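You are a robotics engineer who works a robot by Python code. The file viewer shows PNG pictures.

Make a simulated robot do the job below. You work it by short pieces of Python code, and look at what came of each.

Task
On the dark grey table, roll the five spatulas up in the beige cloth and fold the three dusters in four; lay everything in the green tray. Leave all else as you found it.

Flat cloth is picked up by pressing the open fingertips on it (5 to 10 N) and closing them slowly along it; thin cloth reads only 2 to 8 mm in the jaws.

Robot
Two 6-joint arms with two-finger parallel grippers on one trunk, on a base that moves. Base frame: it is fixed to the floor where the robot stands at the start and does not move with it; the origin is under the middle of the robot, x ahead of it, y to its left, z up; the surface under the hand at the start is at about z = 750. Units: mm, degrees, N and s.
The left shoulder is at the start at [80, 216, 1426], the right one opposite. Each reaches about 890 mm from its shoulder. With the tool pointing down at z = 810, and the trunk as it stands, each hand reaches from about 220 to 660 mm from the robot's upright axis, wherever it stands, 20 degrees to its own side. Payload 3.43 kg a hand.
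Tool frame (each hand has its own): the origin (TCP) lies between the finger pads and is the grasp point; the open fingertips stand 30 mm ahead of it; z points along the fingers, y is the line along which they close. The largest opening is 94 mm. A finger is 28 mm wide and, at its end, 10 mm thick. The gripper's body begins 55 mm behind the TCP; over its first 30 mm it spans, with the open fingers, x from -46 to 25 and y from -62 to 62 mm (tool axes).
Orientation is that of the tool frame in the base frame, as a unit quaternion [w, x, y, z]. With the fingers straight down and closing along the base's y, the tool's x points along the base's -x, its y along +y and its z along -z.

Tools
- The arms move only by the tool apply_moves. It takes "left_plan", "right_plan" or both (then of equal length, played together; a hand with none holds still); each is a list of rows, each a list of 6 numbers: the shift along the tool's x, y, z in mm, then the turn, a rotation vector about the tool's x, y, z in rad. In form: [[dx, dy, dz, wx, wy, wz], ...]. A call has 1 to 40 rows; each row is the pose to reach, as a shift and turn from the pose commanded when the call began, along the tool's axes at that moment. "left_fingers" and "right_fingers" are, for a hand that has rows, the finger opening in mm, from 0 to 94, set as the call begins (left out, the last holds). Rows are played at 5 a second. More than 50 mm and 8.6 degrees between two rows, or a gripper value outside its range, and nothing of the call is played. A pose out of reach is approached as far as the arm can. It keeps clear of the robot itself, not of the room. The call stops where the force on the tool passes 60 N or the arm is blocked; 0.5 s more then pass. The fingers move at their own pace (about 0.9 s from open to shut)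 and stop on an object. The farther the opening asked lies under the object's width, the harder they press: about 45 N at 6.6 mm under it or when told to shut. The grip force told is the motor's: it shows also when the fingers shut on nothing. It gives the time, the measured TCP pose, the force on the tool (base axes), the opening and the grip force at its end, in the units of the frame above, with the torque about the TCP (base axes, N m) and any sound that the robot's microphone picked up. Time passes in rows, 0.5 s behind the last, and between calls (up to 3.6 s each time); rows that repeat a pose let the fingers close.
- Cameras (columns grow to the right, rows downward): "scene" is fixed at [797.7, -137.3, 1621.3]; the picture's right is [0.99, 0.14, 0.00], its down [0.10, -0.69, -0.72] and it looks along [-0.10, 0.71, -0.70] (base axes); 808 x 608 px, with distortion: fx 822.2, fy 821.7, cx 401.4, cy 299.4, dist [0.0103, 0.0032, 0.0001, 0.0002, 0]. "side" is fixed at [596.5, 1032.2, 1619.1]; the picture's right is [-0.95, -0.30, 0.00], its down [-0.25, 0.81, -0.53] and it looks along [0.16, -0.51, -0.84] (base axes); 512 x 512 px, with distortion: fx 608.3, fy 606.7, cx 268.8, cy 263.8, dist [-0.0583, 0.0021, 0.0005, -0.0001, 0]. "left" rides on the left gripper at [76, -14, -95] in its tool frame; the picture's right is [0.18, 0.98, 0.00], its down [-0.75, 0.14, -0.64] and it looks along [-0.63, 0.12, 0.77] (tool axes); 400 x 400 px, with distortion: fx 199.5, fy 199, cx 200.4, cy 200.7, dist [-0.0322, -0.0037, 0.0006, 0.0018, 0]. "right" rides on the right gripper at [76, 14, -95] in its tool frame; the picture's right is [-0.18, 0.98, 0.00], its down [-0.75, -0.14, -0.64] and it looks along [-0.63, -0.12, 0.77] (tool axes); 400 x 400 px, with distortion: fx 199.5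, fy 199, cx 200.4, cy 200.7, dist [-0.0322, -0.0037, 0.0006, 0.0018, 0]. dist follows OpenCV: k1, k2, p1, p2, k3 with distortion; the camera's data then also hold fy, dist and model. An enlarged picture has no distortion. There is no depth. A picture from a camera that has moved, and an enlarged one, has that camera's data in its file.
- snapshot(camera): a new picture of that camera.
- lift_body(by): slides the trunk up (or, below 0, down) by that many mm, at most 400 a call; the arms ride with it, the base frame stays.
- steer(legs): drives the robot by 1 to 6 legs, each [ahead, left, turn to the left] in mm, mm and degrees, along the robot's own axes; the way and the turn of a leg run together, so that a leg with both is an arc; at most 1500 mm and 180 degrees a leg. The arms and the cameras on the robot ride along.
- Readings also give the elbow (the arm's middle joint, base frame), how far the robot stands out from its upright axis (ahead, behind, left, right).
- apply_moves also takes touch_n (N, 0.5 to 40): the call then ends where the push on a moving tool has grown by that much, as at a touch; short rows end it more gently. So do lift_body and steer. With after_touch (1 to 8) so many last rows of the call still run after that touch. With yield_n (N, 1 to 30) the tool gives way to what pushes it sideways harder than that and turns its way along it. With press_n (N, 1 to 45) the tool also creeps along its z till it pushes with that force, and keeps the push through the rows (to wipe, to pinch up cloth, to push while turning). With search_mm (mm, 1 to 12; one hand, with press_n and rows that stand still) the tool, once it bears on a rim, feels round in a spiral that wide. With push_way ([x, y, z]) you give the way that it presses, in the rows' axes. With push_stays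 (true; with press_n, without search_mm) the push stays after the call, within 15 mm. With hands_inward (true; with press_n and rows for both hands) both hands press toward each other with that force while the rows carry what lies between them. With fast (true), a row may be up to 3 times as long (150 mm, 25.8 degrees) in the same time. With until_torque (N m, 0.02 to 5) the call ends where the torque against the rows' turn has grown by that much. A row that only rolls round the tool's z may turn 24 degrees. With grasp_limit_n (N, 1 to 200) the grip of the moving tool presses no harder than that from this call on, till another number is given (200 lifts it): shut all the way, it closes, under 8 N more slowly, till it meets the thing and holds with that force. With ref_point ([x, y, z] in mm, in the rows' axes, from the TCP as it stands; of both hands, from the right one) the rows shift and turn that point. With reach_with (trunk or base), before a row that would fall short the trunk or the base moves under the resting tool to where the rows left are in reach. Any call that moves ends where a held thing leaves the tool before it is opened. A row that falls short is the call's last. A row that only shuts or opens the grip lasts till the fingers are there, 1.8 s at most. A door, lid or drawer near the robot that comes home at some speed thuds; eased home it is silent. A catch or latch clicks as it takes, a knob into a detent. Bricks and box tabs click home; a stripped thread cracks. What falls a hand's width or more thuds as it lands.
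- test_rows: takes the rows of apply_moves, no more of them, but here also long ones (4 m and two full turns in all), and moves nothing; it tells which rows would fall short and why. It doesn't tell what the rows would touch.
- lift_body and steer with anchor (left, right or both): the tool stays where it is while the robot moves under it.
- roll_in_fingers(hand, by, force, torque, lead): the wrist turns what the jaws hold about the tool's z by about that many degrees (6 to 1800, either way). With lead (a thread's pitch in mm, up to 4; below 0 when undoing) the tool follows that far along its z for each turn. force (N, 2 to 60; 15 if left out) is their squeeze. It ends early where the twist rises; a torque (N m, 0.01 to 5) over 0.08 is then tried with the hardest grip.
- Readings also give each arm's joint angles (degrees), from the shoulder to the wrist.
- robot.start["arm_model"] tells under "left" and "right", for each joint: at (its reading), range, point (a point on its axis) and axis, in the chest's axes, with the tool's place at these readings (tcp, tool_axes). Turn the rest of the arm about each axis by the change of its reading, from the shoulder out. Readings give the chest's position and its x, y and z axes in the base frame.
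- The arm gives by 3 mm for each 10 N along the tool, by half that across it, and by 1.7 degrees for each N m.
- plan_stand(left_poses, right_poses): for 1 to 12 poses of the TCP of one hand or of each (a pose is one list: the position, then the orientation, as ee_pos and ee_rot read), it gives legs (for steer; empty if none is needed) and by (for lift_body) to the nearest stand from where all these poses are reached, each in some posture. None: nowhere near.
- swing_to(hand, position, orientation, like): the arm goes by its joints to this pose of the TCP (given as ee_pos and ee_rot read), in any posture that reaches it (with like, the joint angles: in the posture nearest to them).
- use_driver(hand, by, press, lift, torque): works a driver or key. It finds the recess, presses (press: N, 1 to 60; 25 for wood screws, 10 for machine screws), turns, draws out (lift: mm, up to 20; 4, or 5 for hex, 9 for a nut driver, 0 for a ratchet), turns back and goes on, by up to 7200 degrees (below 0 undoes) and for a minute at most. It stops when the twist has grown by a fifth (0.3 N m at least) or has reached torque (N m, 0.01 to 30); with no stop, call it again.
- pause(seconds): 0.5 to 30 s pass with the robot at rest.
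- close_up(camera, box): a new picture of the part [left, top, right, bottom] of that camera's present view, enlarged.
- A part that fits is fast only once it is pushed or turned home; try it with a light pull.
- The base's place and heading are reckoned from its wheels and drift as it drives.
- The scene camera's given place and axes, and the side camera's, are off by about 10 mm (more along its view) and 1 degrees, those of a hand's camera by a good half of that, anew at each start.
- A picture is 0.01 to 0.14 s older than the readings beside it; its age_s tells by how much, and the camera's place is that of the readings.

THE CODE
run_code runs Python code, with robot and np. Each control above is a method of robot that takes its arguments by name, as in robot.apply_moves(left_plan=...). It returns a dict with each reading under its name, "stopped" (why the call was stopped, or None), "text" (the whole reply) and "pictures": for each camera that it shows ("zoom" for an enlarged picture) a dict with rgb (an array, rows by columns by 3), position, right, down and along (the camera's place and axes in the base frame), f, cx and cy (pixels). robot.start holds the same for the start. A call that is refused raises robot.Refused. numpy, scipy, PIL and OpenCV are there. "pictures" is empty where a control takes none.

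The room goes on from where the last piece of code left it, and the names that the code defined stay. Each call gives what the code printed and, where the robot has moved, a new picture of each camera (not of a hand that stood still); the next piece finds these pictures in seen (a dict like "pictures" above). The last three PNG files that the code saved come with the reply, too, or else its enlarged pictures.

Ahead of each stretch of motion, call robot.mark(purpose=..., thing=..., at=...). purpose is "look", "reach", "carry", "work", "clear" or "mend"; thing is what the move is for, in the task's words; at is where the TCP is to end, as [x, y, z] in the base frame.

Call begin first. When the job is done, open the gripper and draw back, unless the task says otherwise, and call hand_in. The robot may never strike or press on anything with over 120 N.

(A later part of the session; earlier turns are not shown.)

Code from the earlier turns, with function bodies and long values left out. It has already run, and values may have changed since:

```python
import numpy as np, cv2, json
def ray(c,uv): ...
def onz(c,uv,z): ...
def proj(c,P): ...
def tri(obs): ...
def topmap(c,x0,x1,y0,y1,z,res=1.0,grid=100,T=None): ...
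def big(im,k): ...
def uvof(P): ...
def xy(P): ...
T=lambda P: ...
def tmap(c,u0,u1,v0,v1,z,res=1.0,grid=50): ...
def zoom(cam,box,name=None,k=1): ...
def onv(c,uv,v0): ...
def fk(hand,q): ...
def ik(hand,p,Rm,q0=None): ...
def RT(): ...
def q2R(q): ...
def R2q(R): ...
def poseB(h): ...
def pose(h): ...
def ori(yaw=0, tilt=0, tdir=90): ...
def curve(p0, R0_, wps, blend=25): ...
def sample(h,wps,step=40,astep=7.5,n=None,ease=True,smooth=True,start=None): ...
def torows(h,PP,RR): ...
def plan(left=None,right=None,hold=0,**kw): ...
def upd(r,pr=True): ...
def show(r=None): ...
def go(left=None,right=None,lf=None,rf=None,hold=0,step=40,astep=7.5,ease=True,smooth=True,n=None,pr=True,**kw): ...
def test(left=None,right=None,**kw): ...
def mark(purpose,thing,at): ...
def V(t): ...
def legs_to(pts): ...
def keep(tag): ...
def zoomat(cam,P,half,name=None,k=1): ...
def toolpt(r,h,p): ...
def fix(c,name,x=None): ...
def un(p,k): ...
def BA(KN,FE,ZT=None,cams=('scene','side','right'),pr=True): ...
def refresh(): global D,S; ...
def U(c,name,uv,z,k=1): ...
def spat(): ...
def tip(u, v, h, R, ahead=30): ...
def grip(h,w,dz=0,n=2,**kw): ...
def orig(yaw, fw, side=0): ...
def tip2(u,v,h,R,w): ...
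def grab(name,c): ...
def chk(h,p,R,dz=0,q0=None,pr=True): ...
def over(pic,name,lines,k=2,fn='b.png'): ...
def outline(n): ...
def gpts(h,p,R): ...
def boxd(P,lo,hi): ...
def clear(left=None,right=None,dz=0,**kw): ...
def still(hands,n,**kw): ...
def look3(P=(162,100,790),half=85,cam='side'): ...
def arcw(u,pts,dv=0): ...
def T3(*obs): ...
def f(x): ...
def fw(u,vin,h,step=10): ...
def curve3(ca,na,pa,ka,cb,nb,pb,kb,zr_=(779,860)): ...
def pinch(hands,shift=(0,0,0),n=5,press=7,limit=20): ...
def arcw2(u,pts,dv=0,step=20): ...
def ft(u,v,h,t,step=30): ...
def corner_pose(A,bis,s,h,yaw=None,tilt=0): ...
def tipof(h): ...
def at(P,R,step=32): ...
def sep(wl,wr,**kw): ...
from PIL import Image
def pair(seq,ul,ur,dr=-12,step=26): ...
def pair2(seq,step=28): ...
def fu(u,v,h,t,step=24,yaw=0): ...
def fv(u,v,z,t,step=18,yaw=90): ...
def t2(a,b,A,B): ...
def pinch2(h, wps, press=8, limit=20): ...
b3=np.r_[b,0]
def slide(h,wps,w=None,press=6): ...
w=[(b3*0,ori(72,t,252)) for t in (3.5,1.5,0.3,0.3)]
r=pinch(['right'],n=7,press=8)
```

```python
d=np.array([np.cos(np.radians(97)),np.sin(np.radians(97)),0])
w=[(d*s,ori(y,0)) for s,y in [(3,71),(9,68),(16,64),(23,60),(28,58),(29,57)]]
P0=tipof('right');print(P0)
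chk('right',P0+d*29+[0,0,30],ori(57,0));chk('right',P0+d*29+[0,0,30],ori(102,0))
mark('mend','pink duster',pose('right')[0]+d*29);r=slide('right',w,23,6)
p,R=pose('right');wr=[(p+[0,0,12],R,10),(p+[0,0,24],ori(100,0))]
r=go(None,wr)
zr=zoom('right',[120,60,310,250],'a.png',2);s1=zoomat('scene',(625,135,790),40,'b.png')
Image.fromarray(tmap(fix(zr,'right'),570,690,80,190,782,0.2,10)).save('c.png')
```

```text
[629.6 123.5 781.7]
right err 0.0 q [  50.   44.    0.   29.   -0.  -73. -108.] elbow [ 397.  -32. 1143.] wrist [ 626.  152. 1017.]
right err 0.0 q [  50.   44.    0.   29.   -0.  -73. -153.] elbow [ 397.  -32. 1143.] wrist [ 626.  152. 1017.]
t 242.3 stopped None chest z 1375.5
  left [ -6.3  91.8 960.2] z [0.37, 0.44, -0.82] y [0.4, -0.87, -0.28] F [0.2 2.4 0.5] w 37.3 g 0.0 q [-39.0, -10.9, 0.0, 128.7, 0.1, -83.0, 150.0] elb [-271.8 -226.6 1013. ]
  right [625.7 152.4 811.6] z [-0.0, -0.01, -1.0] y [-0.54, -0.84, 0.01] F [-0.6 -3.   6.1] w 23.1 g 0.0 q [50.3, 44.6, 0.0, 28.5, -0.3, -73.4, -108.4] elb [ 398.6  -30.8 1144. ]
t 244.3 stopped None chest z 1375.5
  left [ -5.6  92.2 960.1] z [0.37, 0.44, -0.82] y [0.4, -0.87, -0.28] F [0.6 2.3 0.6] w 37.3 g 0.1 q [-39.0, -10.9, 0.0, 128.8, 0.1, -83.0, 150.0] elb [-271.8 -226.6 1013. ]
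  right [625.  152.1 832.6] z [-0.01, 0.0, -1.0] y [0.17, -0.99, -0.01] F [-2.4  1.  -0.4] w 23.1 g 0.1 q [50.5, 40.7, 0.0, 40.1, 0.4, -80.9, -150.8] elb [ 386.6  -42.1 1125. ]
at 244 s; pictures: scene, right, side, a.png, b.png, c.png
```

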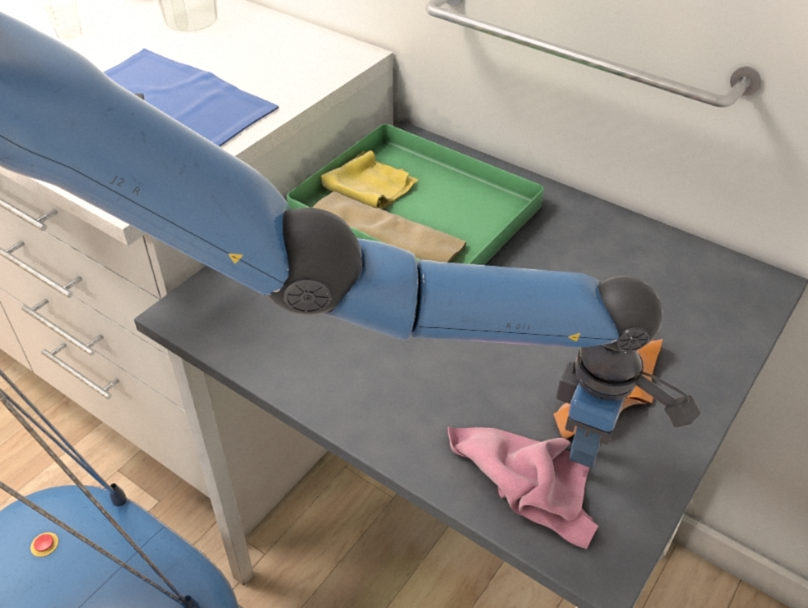

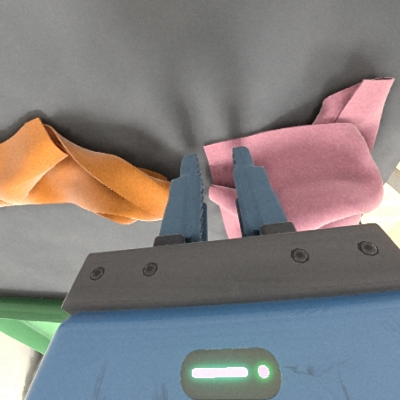

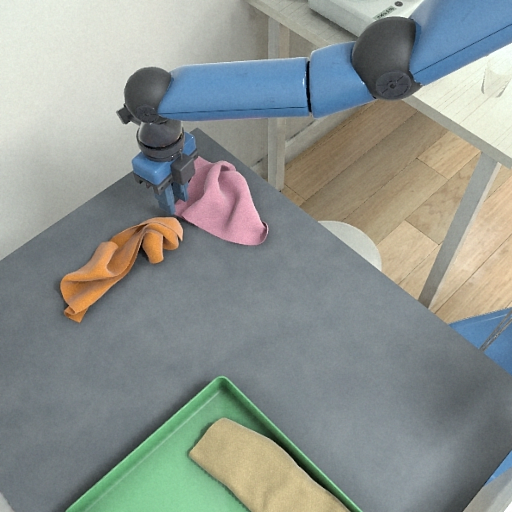

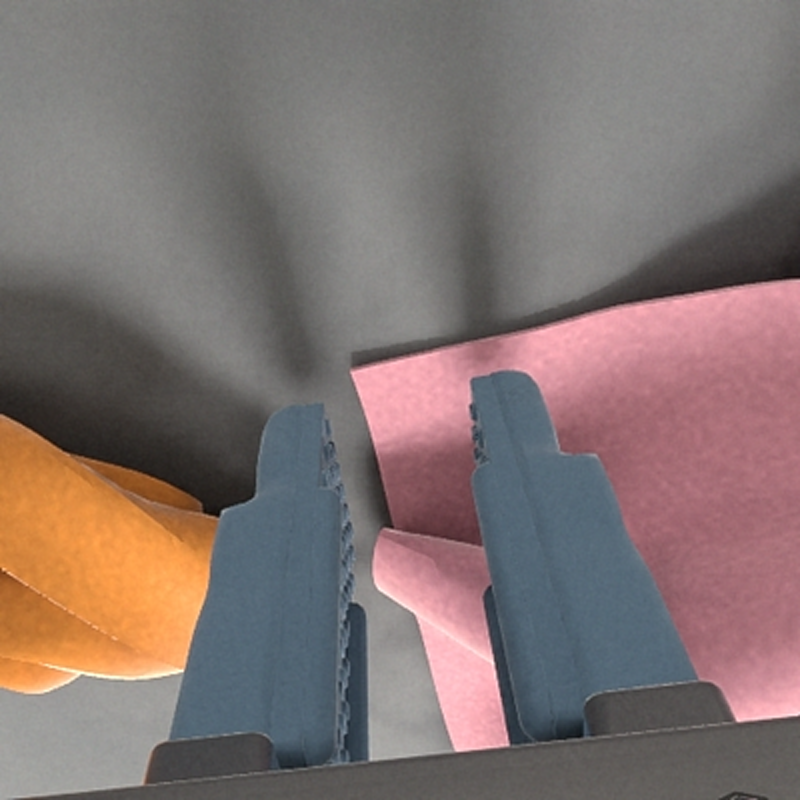

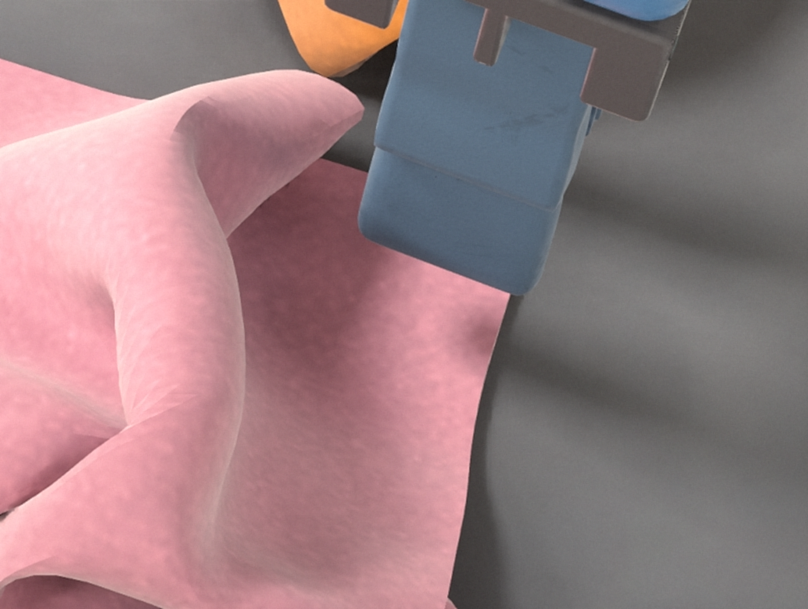

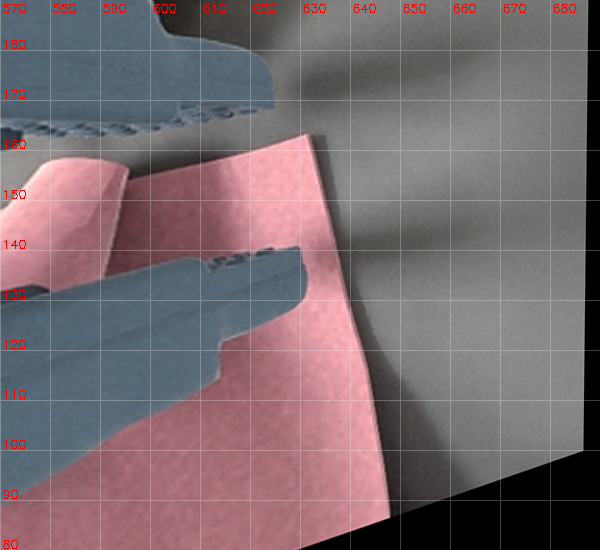

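```python
print(T3((s1,'scene',(363,110),1),(zr,'right',(384,528),2)))
print(U(zr,'right',[(352,369),(372,440),(392,520),(450,352),(540,330)],782.5,2).round(1))
print(U(s1,'scene',[(325,157),(365,171),(510,296),(487,365)],782.5).round(1))
```

```text
(array([604.8, 157.4, 797.5]), [1.7, 1.7])
[[631.9 162.9 782.5]
 [617.1 159.  782.5]
 [597.9 154.5 782.5]
 [635.2 145.  782.5]
 [639.2 129.3 782.5]]
[[599.4 157.9 782.5]
 [606.  159.3 782.5]
 [635.9 151.2 782.5]
 [638.7 137.4 782.5]]
at 244 s; pictures: none, as the robot has not moved
```

```python
Rp=ori(104,0);pp=tip(629.4,146.2,3,Rp)
mark('reach','pink duster',pp);r=go(None,[(pp,Rp,10)])
r=still(('right',),3,press_n=8)
zr=zoom('right',[140,80,290,230],'a.png',2)
```

```text
t 245.5 stopped None chest z 1375.5
  left [ -5.7  92.2 960.1] z [0.37, 0.44, -0.82] y [0.4, -0.87, -0.28] F [0.6 2.3 0.5] w 37.3 g 0.1 q [-39.0, -10.9, 0.0, 128.8, 0.1, -83.0, 150.0] elb [-271.8 -226.6 1013. ]
  right [630.1 146.4 813.1] z [0.0, 0.0, -1.0] y [0.24, -0.97, -0.0] F [-3.1  1.2 -0.5] w 23.1 g 0.2 q [51.1, 43.1, 0.0, 32.0, -0.1, -74.9, -155.9] elb [ 395.8  -38.1 1136. ]
t 246.3 stopped None chest z 1375.7
  left [ -7.   91.6 960.3] z [0.37, 0.44, -0.82] y [0.4, -0.87, -0.28] F [1.  2.5 0.3] w 37.3 g 0.1 q [-39.0, -10.9, 0.0, 128.7, 0.1, -82.9, 150.0] elb [-271.8 -226.6 1013. ]
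  right [629.8 146.4 811.6] z [0.01, 0.0, -1.0] y [0.24, -0.97, -0.0] F [-2.6  0.3  9.5] w 23.1 g 0.2 q [51.1, 44.1, 0.0, 29.4, -0.1, -73.3, -155.8] elb [ 398.8  -35.3 1141. ]
at 246 s; pictures: scene, right, side, a.png
```

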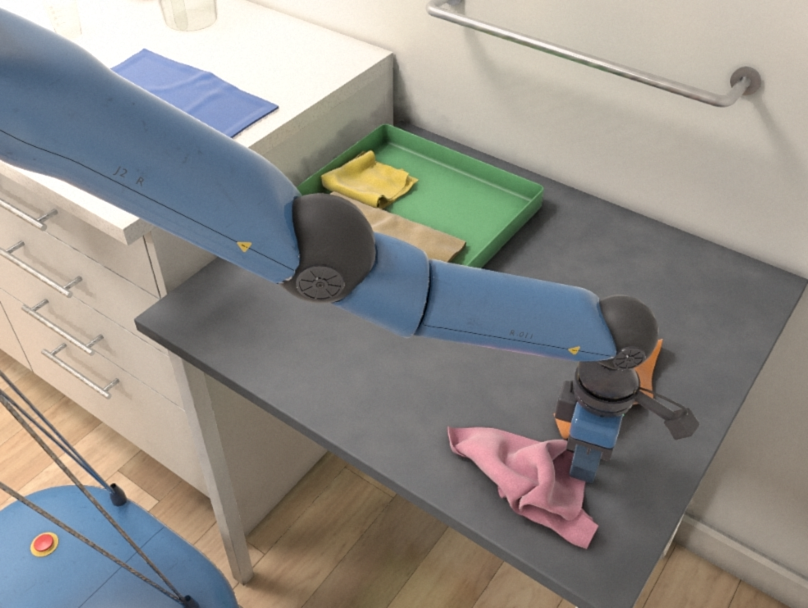

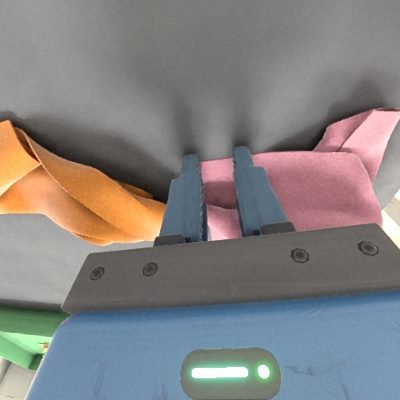

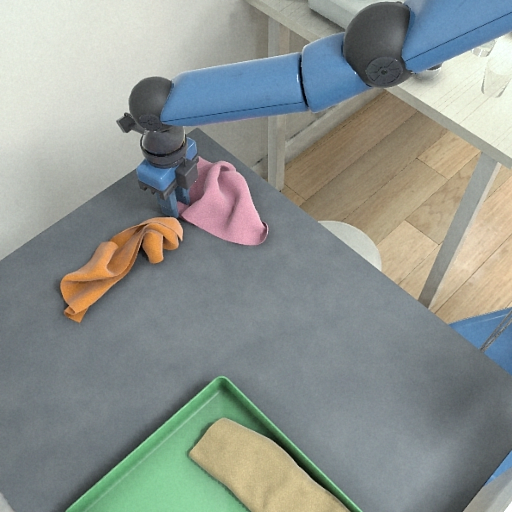

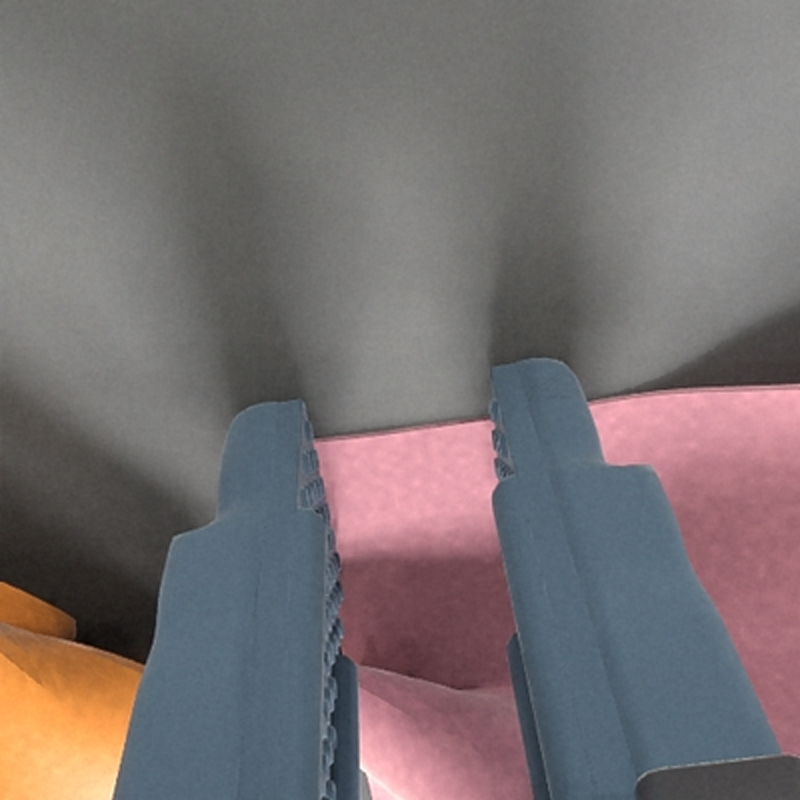

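```python
mark('work','pink duster',pose('right')[0]);r=pinch(['right'],n=7,press=8)
zr=zoom('right',[140,80,290,230],'a.png',2);s1=zoomat('scene',(625,135,790),40,'b.png')
```

```text
t 249.3 stopped None chest z 1375.5
  left [ -6.2  92.  960.1] z [0.37, 0.44, -0.82] y [0.4, -0.87, -0.28] F [1.2 2.4 0.2] w 37.3 g 0.0 q [-39.0, -10.9, 0.0, 128.7, 0.1, -83.0, 150.0] elb [-271.8 -226.6 1013. ]
  right [630.3 146.9 811.7] z [0.0, -0.0, -1.0] y [0.24, -0.97, 0.0] F [-2.2  0.5  7.2] w 0.0 g 34.8 q [51.0, 43.8, 0.0, 30.2, -0.3, -73.8, -155.7] elb [ 398.   -35.8 1140. ]
at 249 s; pictures: scene, right, side, a.png, b.png
```

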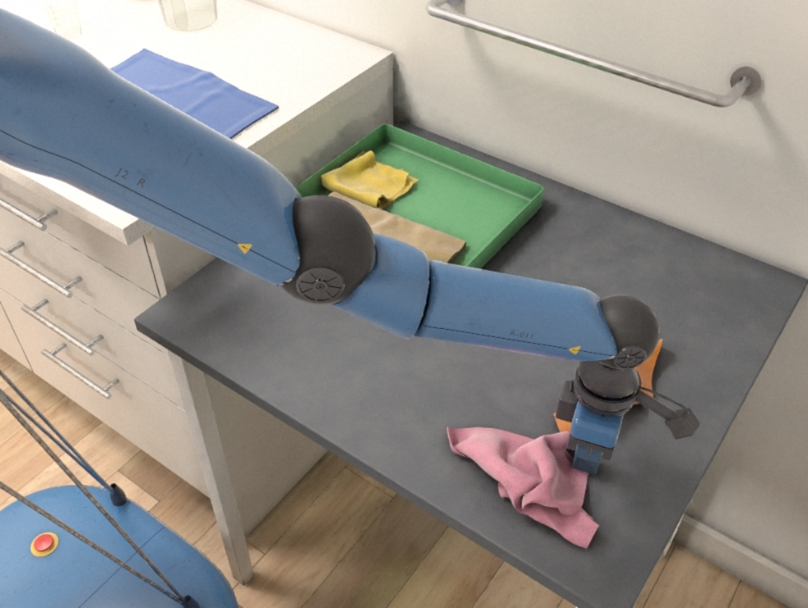

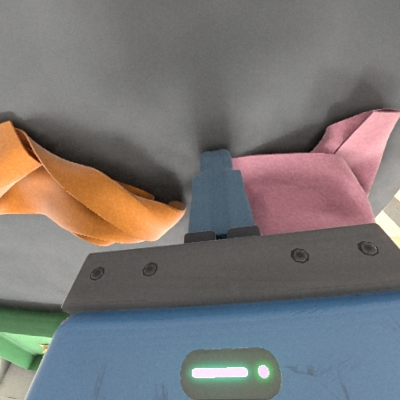

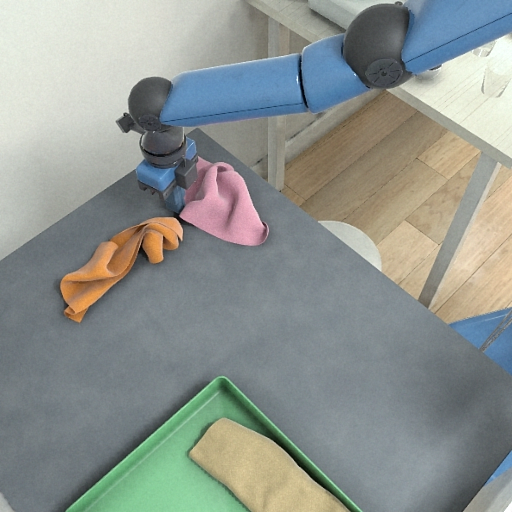

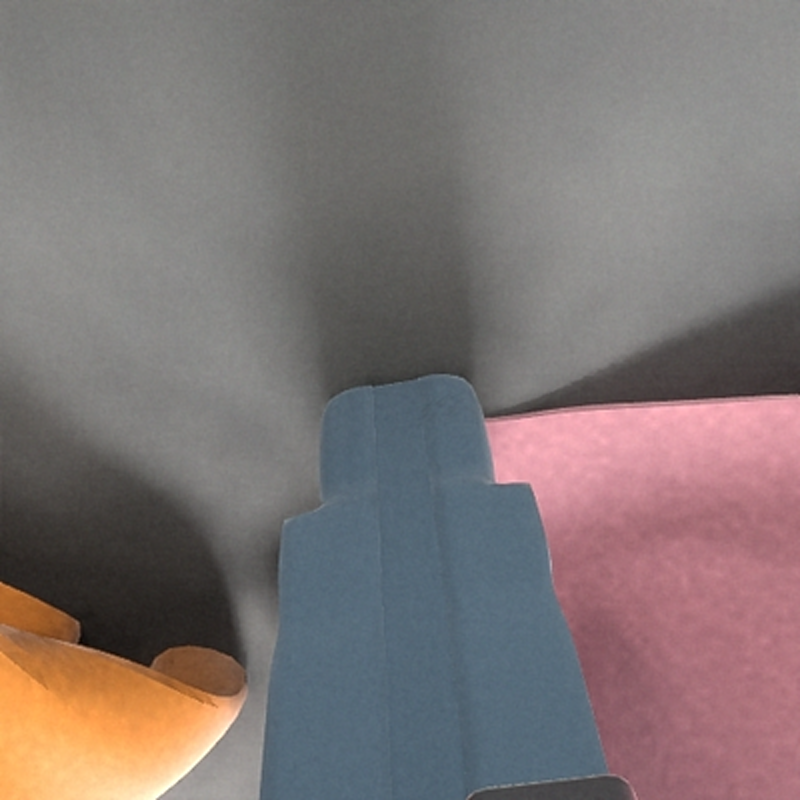

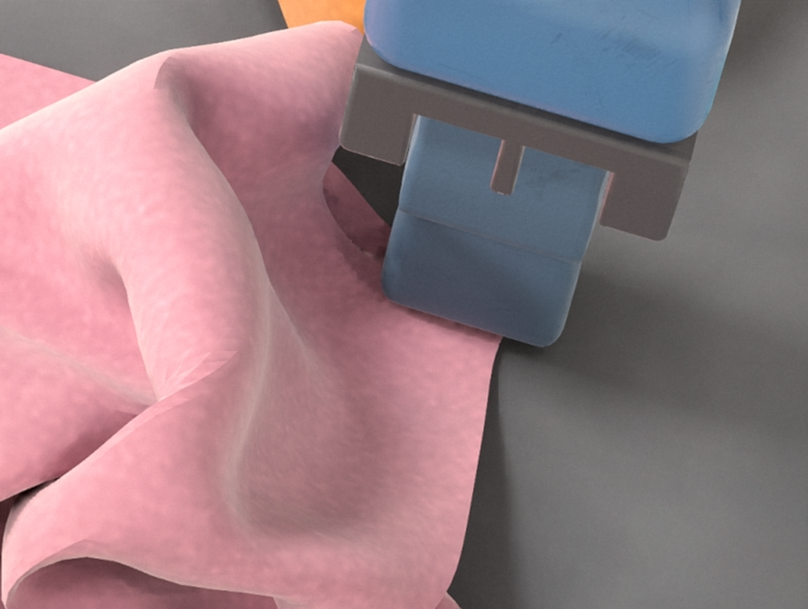

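```python
d1=zoomat('side',(622,150,788),20,'a.png',k=1.6);s2=zoomat('scene',(618,145,786),16,'b.png')
```

```text
at 249 s; pictures: a.png, b.png
```

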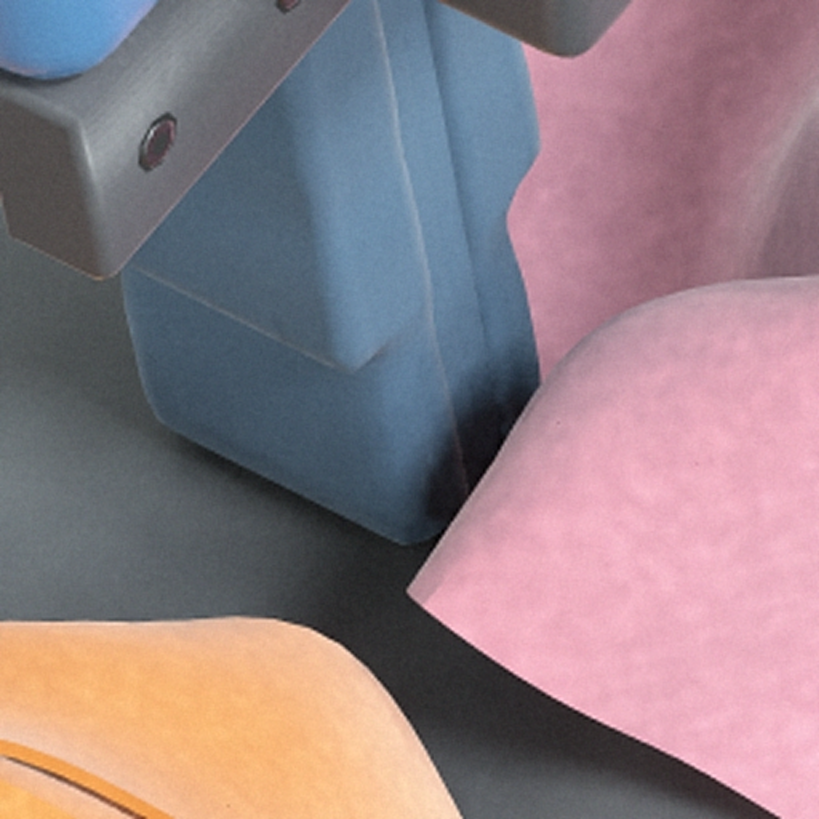

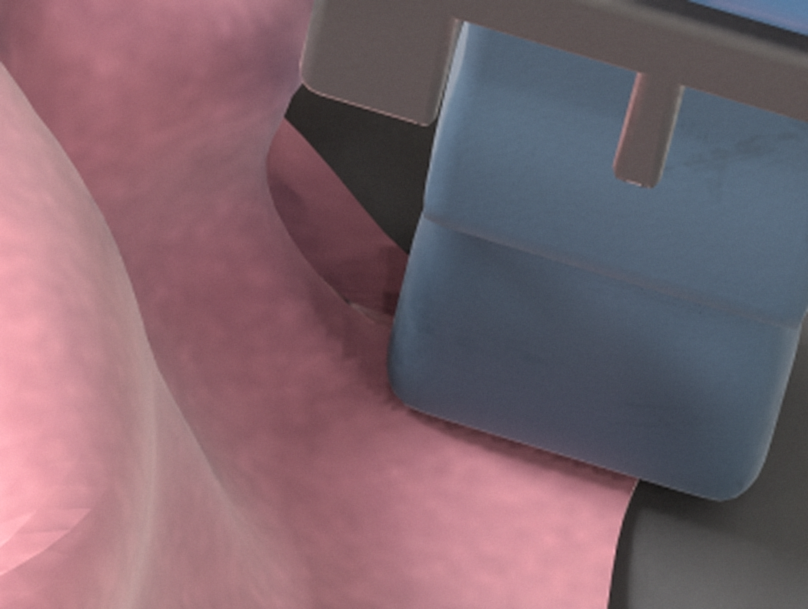

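```python
p,R=pose('right');bi=np.array([np.cos(np.radians(284)),np.sin(np.radians(284)),0])
mark('mend','pink duster',p+bi*6+[0,0,14]);r=go(None,[(p+[0,0,7],R,7),(p+bi*6+[0,0,14],R,6)],rf=38,hold=1,ease=False)
zr=zoom('right',[120,70,300,250],'a.png',2);s1=zoomat('scene',(625,135,790),40,'b.png')
Image.fromarray(tmap(fix(zr,'right'),570,690,80,190,782,0.2,10)).save('c.png')
```

```text
t 250.2 stopped None chest z 1375.5
  left [ -5.9  92.2 960.3] z [0.37, 0.44, -0.82] y [0.4, -0.87, -0.28] F [0.8 2.5 0.4] w 37.3 g 0.1 q [-39.0, -10.9, 0.0, 128.8, 0.1, -83.0, 150.0] elb [-271.8 -226.6 1013. ]
  right [630.4 140.1 821.6] z [0.0, -0.0, -1.0] y [0.24, -0.97, 0.0] F [-3.3  0.9  0.7] w 38.0 g 0.1 q [51.5, 40.5, 0.0, 38.4, -0.3, -78.7, -156.3] elb [ 388.5  -45.6 1124. ]
at 250 s; pictures: scene, right, side, a.png, b.png, c.png
```

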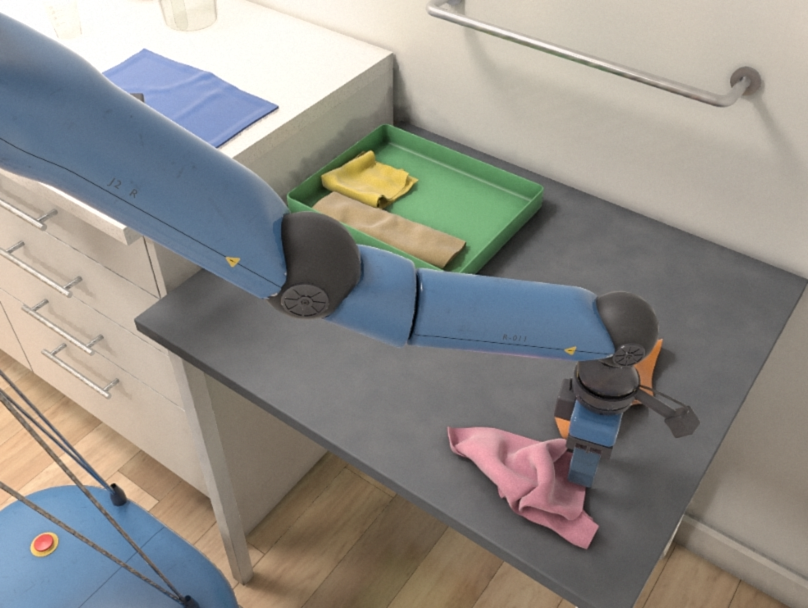

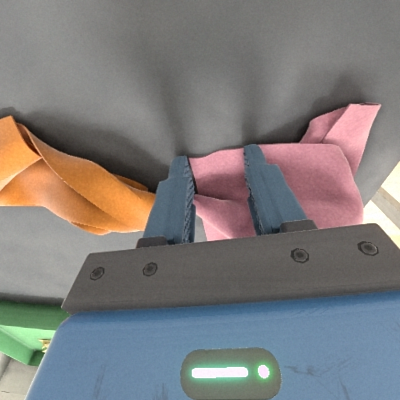

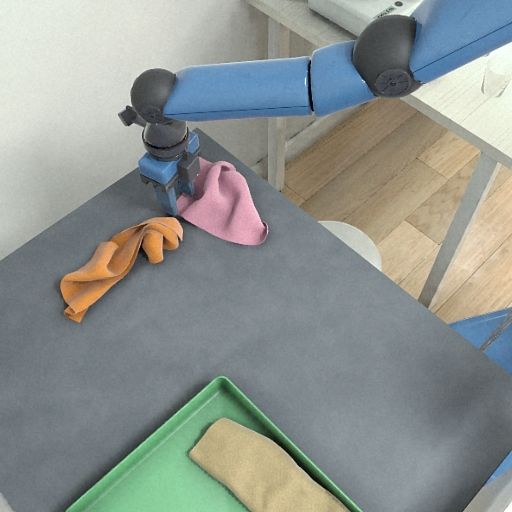

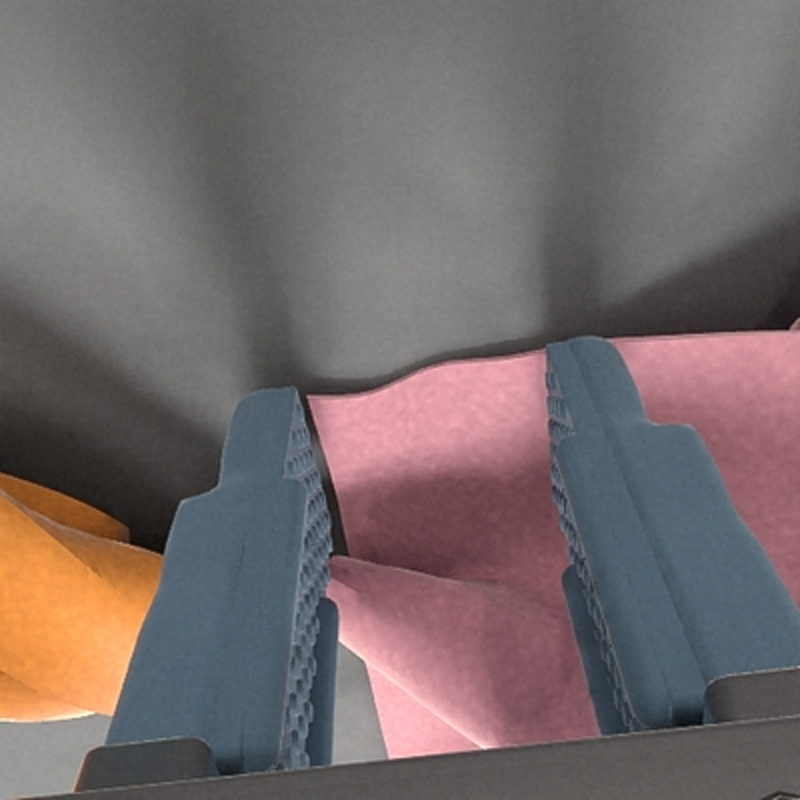

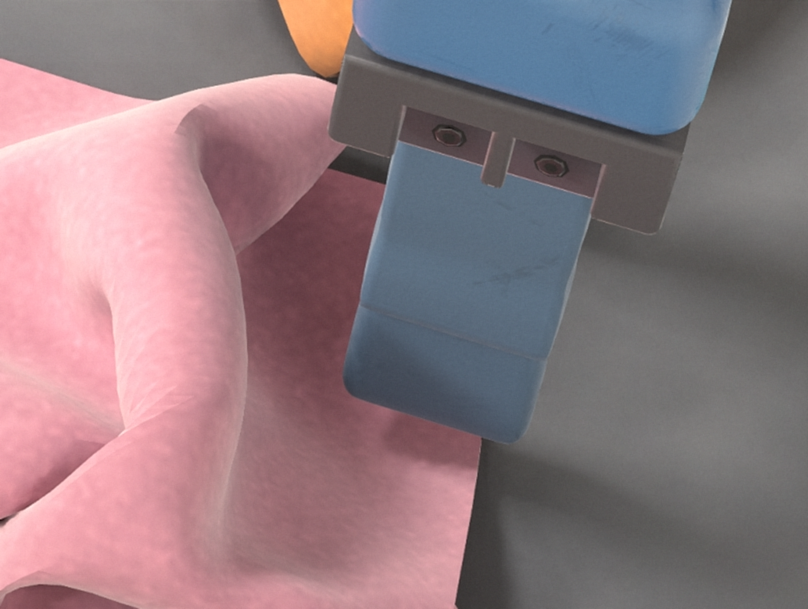

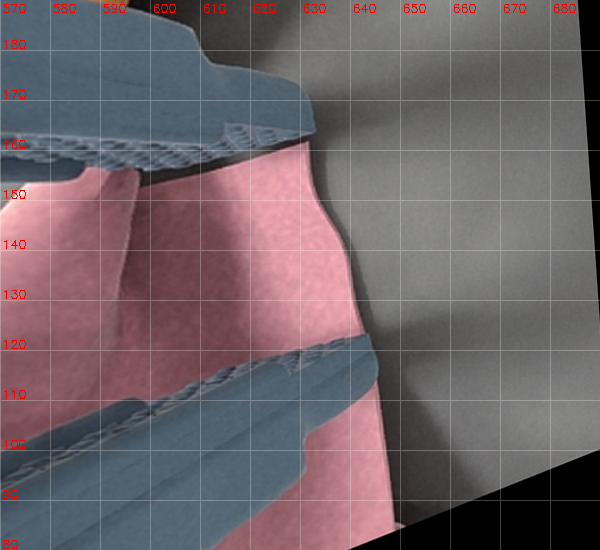

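```python
Rp=ori(104,0);pp=tip(628.0,135.8,3,Rp)
mark('reach','pink duster',pp);r=go(None,[(pp,Rp,7)])
r=still(('right',),3,press_n=8)
zr0=zoom('right',[130,80,300,250],'a.png',2)
mark('work','pink duster',pose('right')[0]);r=pinch(['right'],n=7,press=8)
zr=zoom('right',[140,80,290,230],'b.png',2);s1=zoomat('scene',(625,135,790),40,'c.png')
```

```text
t 251.1 stopped None chest z 1375.5
  left [ -5.6  92.4 960. ] z [0.37, 0.44, -0.82] y [0.4, -0.87, -0.28] F [0.8 2.4 0.4] w 37.3 g 0.1 q [-39.0, -10.9, 0.0, 128.8, 0.1, -83.0, 150.0] elb [-271.8 -226.6 1013. ]
  right [628.6 136.5 813.2] z [-0.0, -0.0, -1.0] y [0.24, -0.97, 0.0] F [-1.   1.2  1.9] w 38.0 g 0.0 q [51.8, 40.6, 0.0, 36.7, 0.1, -77.5, -156.7] elb [ 389.5  -47.3 1125. ]
t 251.8 stopped None chest z 1375.6
  left [ -6.2  92.2 960.1] z [0.37, 0.44, -0.82] y [0.4, -0.87, -0.28] F [0.7 2.4 0.4] w 37.3 g 0.0 q [-39.0, -10.9, 0.0, 128.7, 0.1, -83.0, 150.0] elb [-271.8 -226.6 1013. ]
  right [628.7 136.6 811.9] z [-0.0, -0.0, -1.0] y [0.24, -0.97, 0.0] F [-1.2  1.4  5.8] w 38.0 g 0.7 q [51.8, 41.0, 0.0, 35.6, 0.0, -76.7, -156.6] elb [ 390.8  -45.5 1127. ]
t 256.0 stopped None chest z 1375.5
  left [ -6.6  91.8 960.3] z [0.37, 0.44, -0.82] y [0.4, -0.87, -0.28] F [0.5 2.4 0.7] w 37.3 g 0.1 q [-39.0, -10.9, 0.0, 128.7, 0.1, -83.0, 150.0] elb [-271.8 -226.6 1013. ]
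  right [629.5 136.7 811.6] z [-0.0, -0.0, -1.0] y [0.24, -0.97, 0.0] F [-2.3 -0.8  7.9] w 2.6 g 17.7 q [51.9, 41.6, 0.0, 34.3, 0.1, -76.1, -156.7] elb [ 393.4  -44.  1129. ]
at 256 s; pictures: scene, right, side, a.png, b.png, c.png
```

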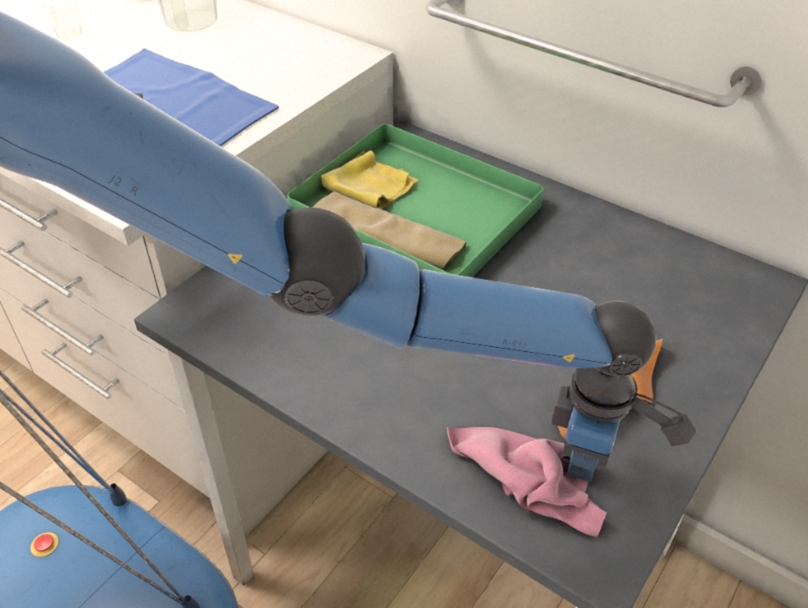

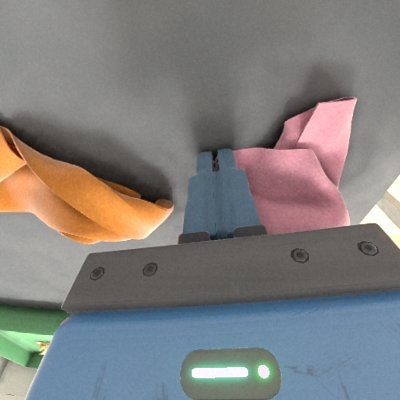

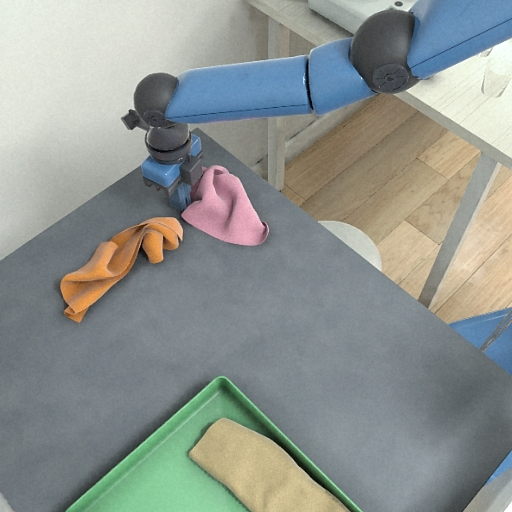

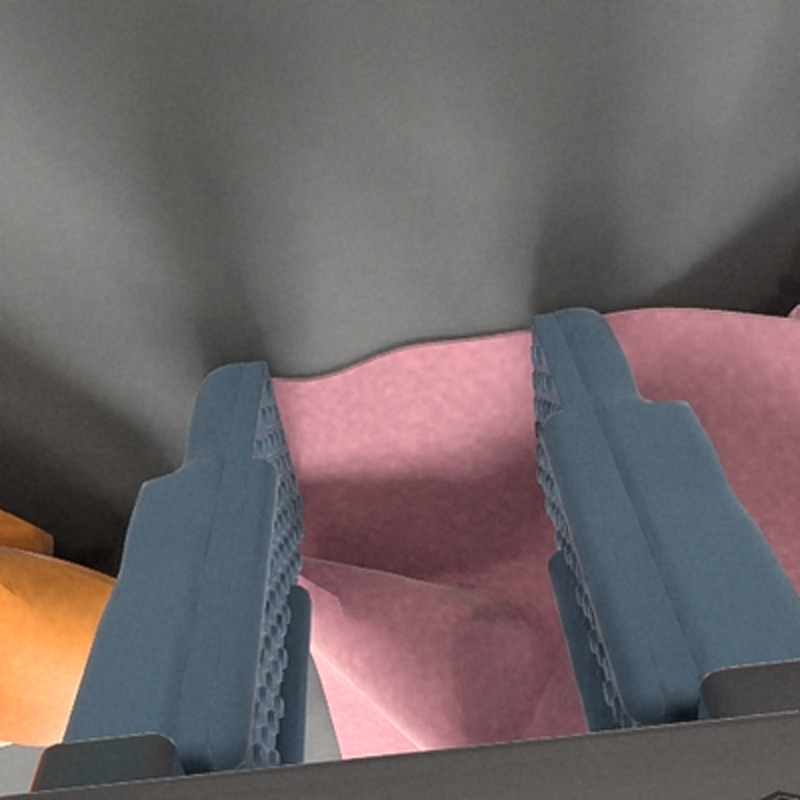

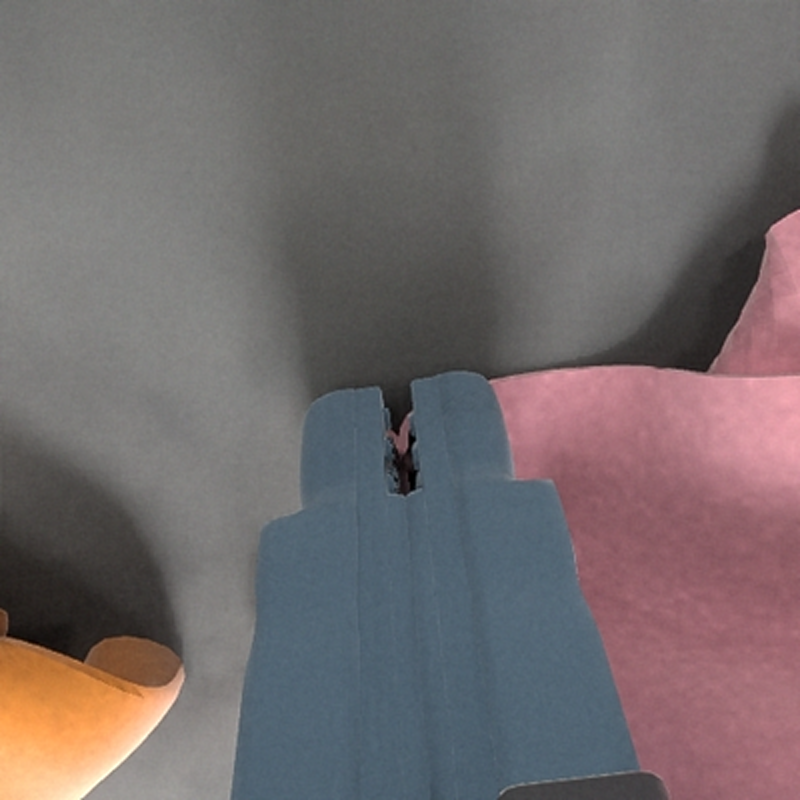

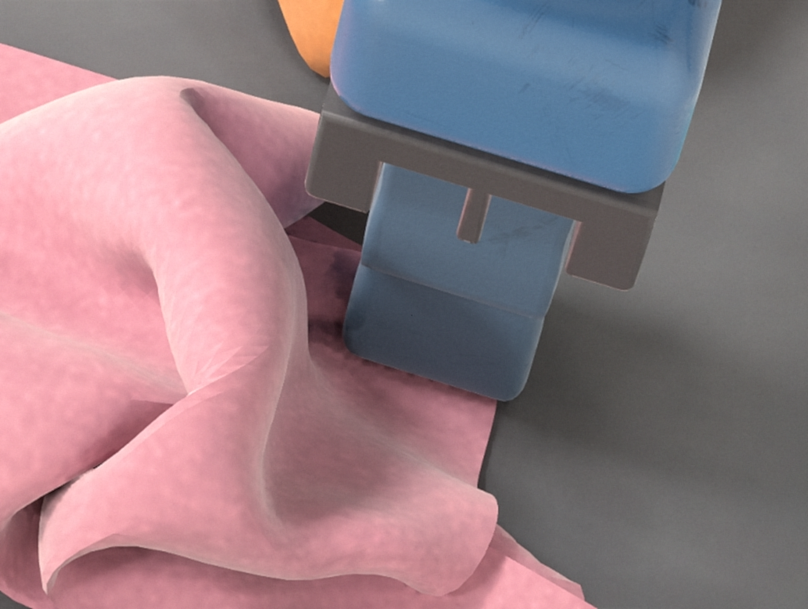

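```python
mark('carry','pink duster',(300,175,1160));r=upd(robot.lift_body(by=50))
wr=[at((612,125,930),ori(98,8,40),36),at((520,125,1060),ori(84,28,48),42),at((400,155,1130),ori(68,42,54),36),at((305,181,1148),ori(56,46,56),24)]
wl=[at((135,110,985),ori(118,55,28),30)]
cl=clear(wl,wr);r=robot.test_rows(**plan(wl,wr));print(r['text'])
```

```text
t 257.2 stopped None chest z 1424.9
  left [  -5.   92. 1009.] z [0.37, 0.44, -0.82] y [0.4, -0.87, -0.28] F [1.3 1.6 0.3] w 37.3 g 0.1 q [-39.2, -10.9, 0.0, 128.7, 0.0, -83.0, 150.2] elb [-271.8 -226.6 1062. ]
  right [629.2 136.8 856.8] z [-0.01, -0.0, -1.0] y [0.24, -0.97, 0.0] F [-2.3 -1.5 -1. ] w 2.6 g 17.4 q [51.9, 41.5, 0.0, 33.9, 0.1, -75.6, -156.7] elb [ 392.5  -44.5 1178. ]
{'left ik': 0, 'left j6': -82, 'left j7': 159, 'left table': 218, 'right ik': 0, 'right j6': -107, 'right j7': 156, 'right table': 136, 'arms': 123}
every row is in reach
at 257 s; pictures: scene, right, left, side
```

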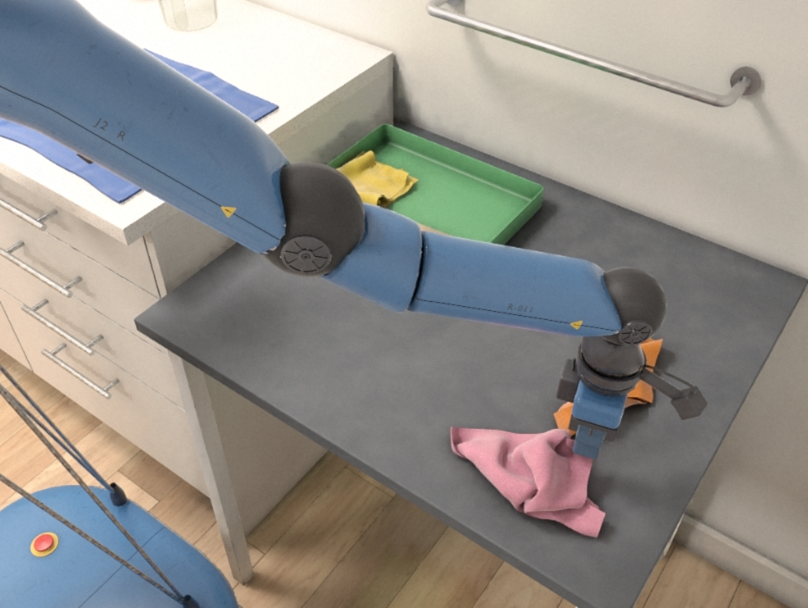

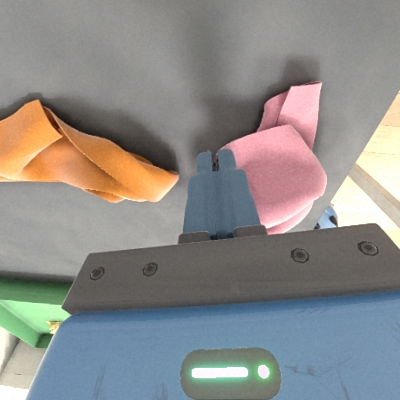

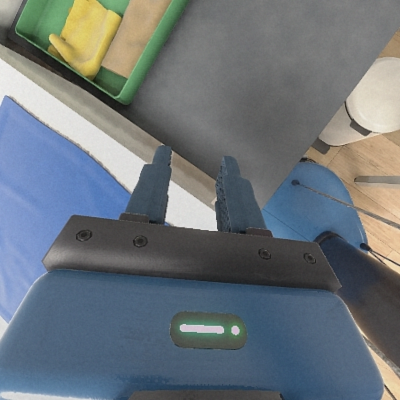

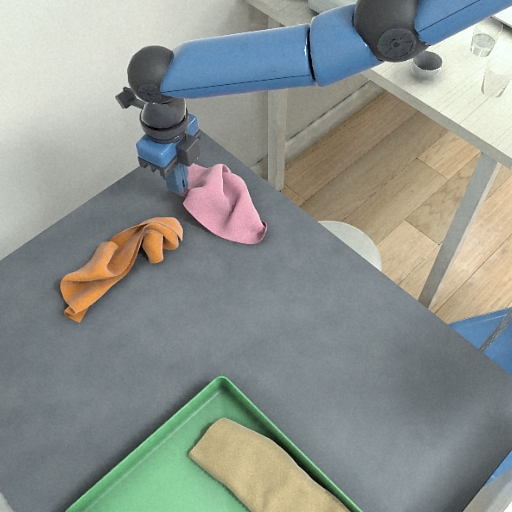

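```python
mark('carry','pink duster',wr[-1][0]);r=go(wl,wr);print(tipof('left'),tipof('right'))
```

```text
t 260.9 stopped None chest z 1424.9
  left [ 112.7   97.6 1003.2] z [0.72, 0.39, -0.57] y [0.47, -0.88, -0.0] F [-0.3  1.8  1.4] w 37.3 g 0.0 q [-43.7, -6.7, 0.0, 114.2, 17.5, -55.1, 159.2] elb [-254.8 -205.7 1061. ]
  right [ 290.9  161.1 1168. ] z [0.4, 0.6, -0.69] y [-0.38, -0.58, -0.72] F [-2.   2.1  0.4] w 2.6 g 17.3 q [5.9, 1.1, 0.0, 146.1, -19.8, -103.6, -75.4] elb [ 185.1 -163.4 1063. ]
[134.4 109.1 986. ] [ 302.9  179.1 1147.2]
at 261 s; pictures: scene, right, left, side
```

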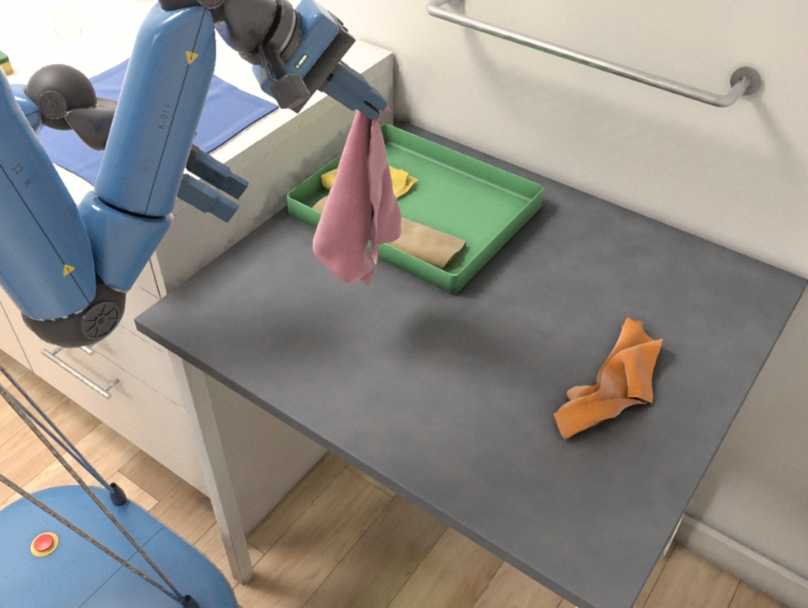

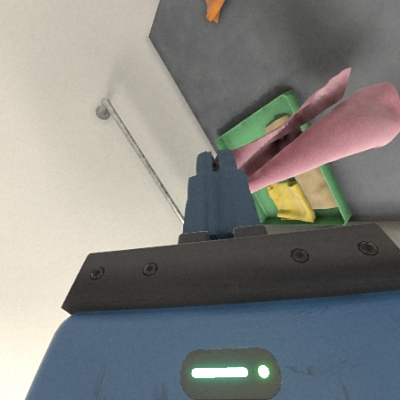

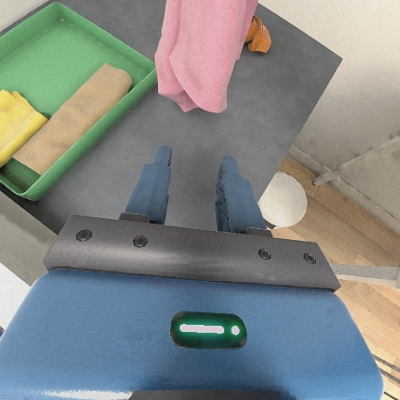

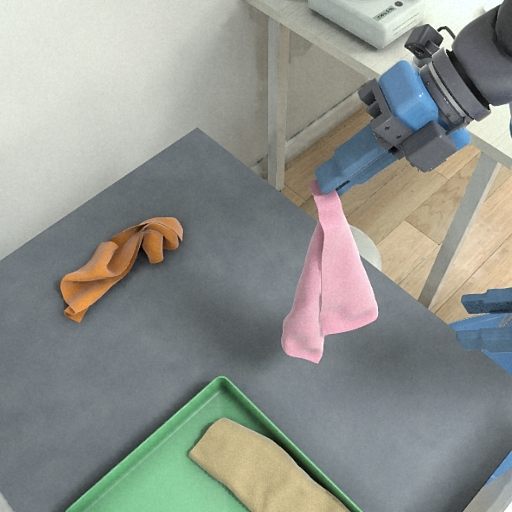

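```python
Pc=(305,175,985)
zs=zoomat('scene',Pc,120,'a.png',k=1.3);zd=zoomat('side',Pc,135,'b.png',k=1.8);zl=zoom('left',[60,0,340,280],'c.png',2)
```

```text
at 265 s; pictures: a.png, b.png, c.png
```

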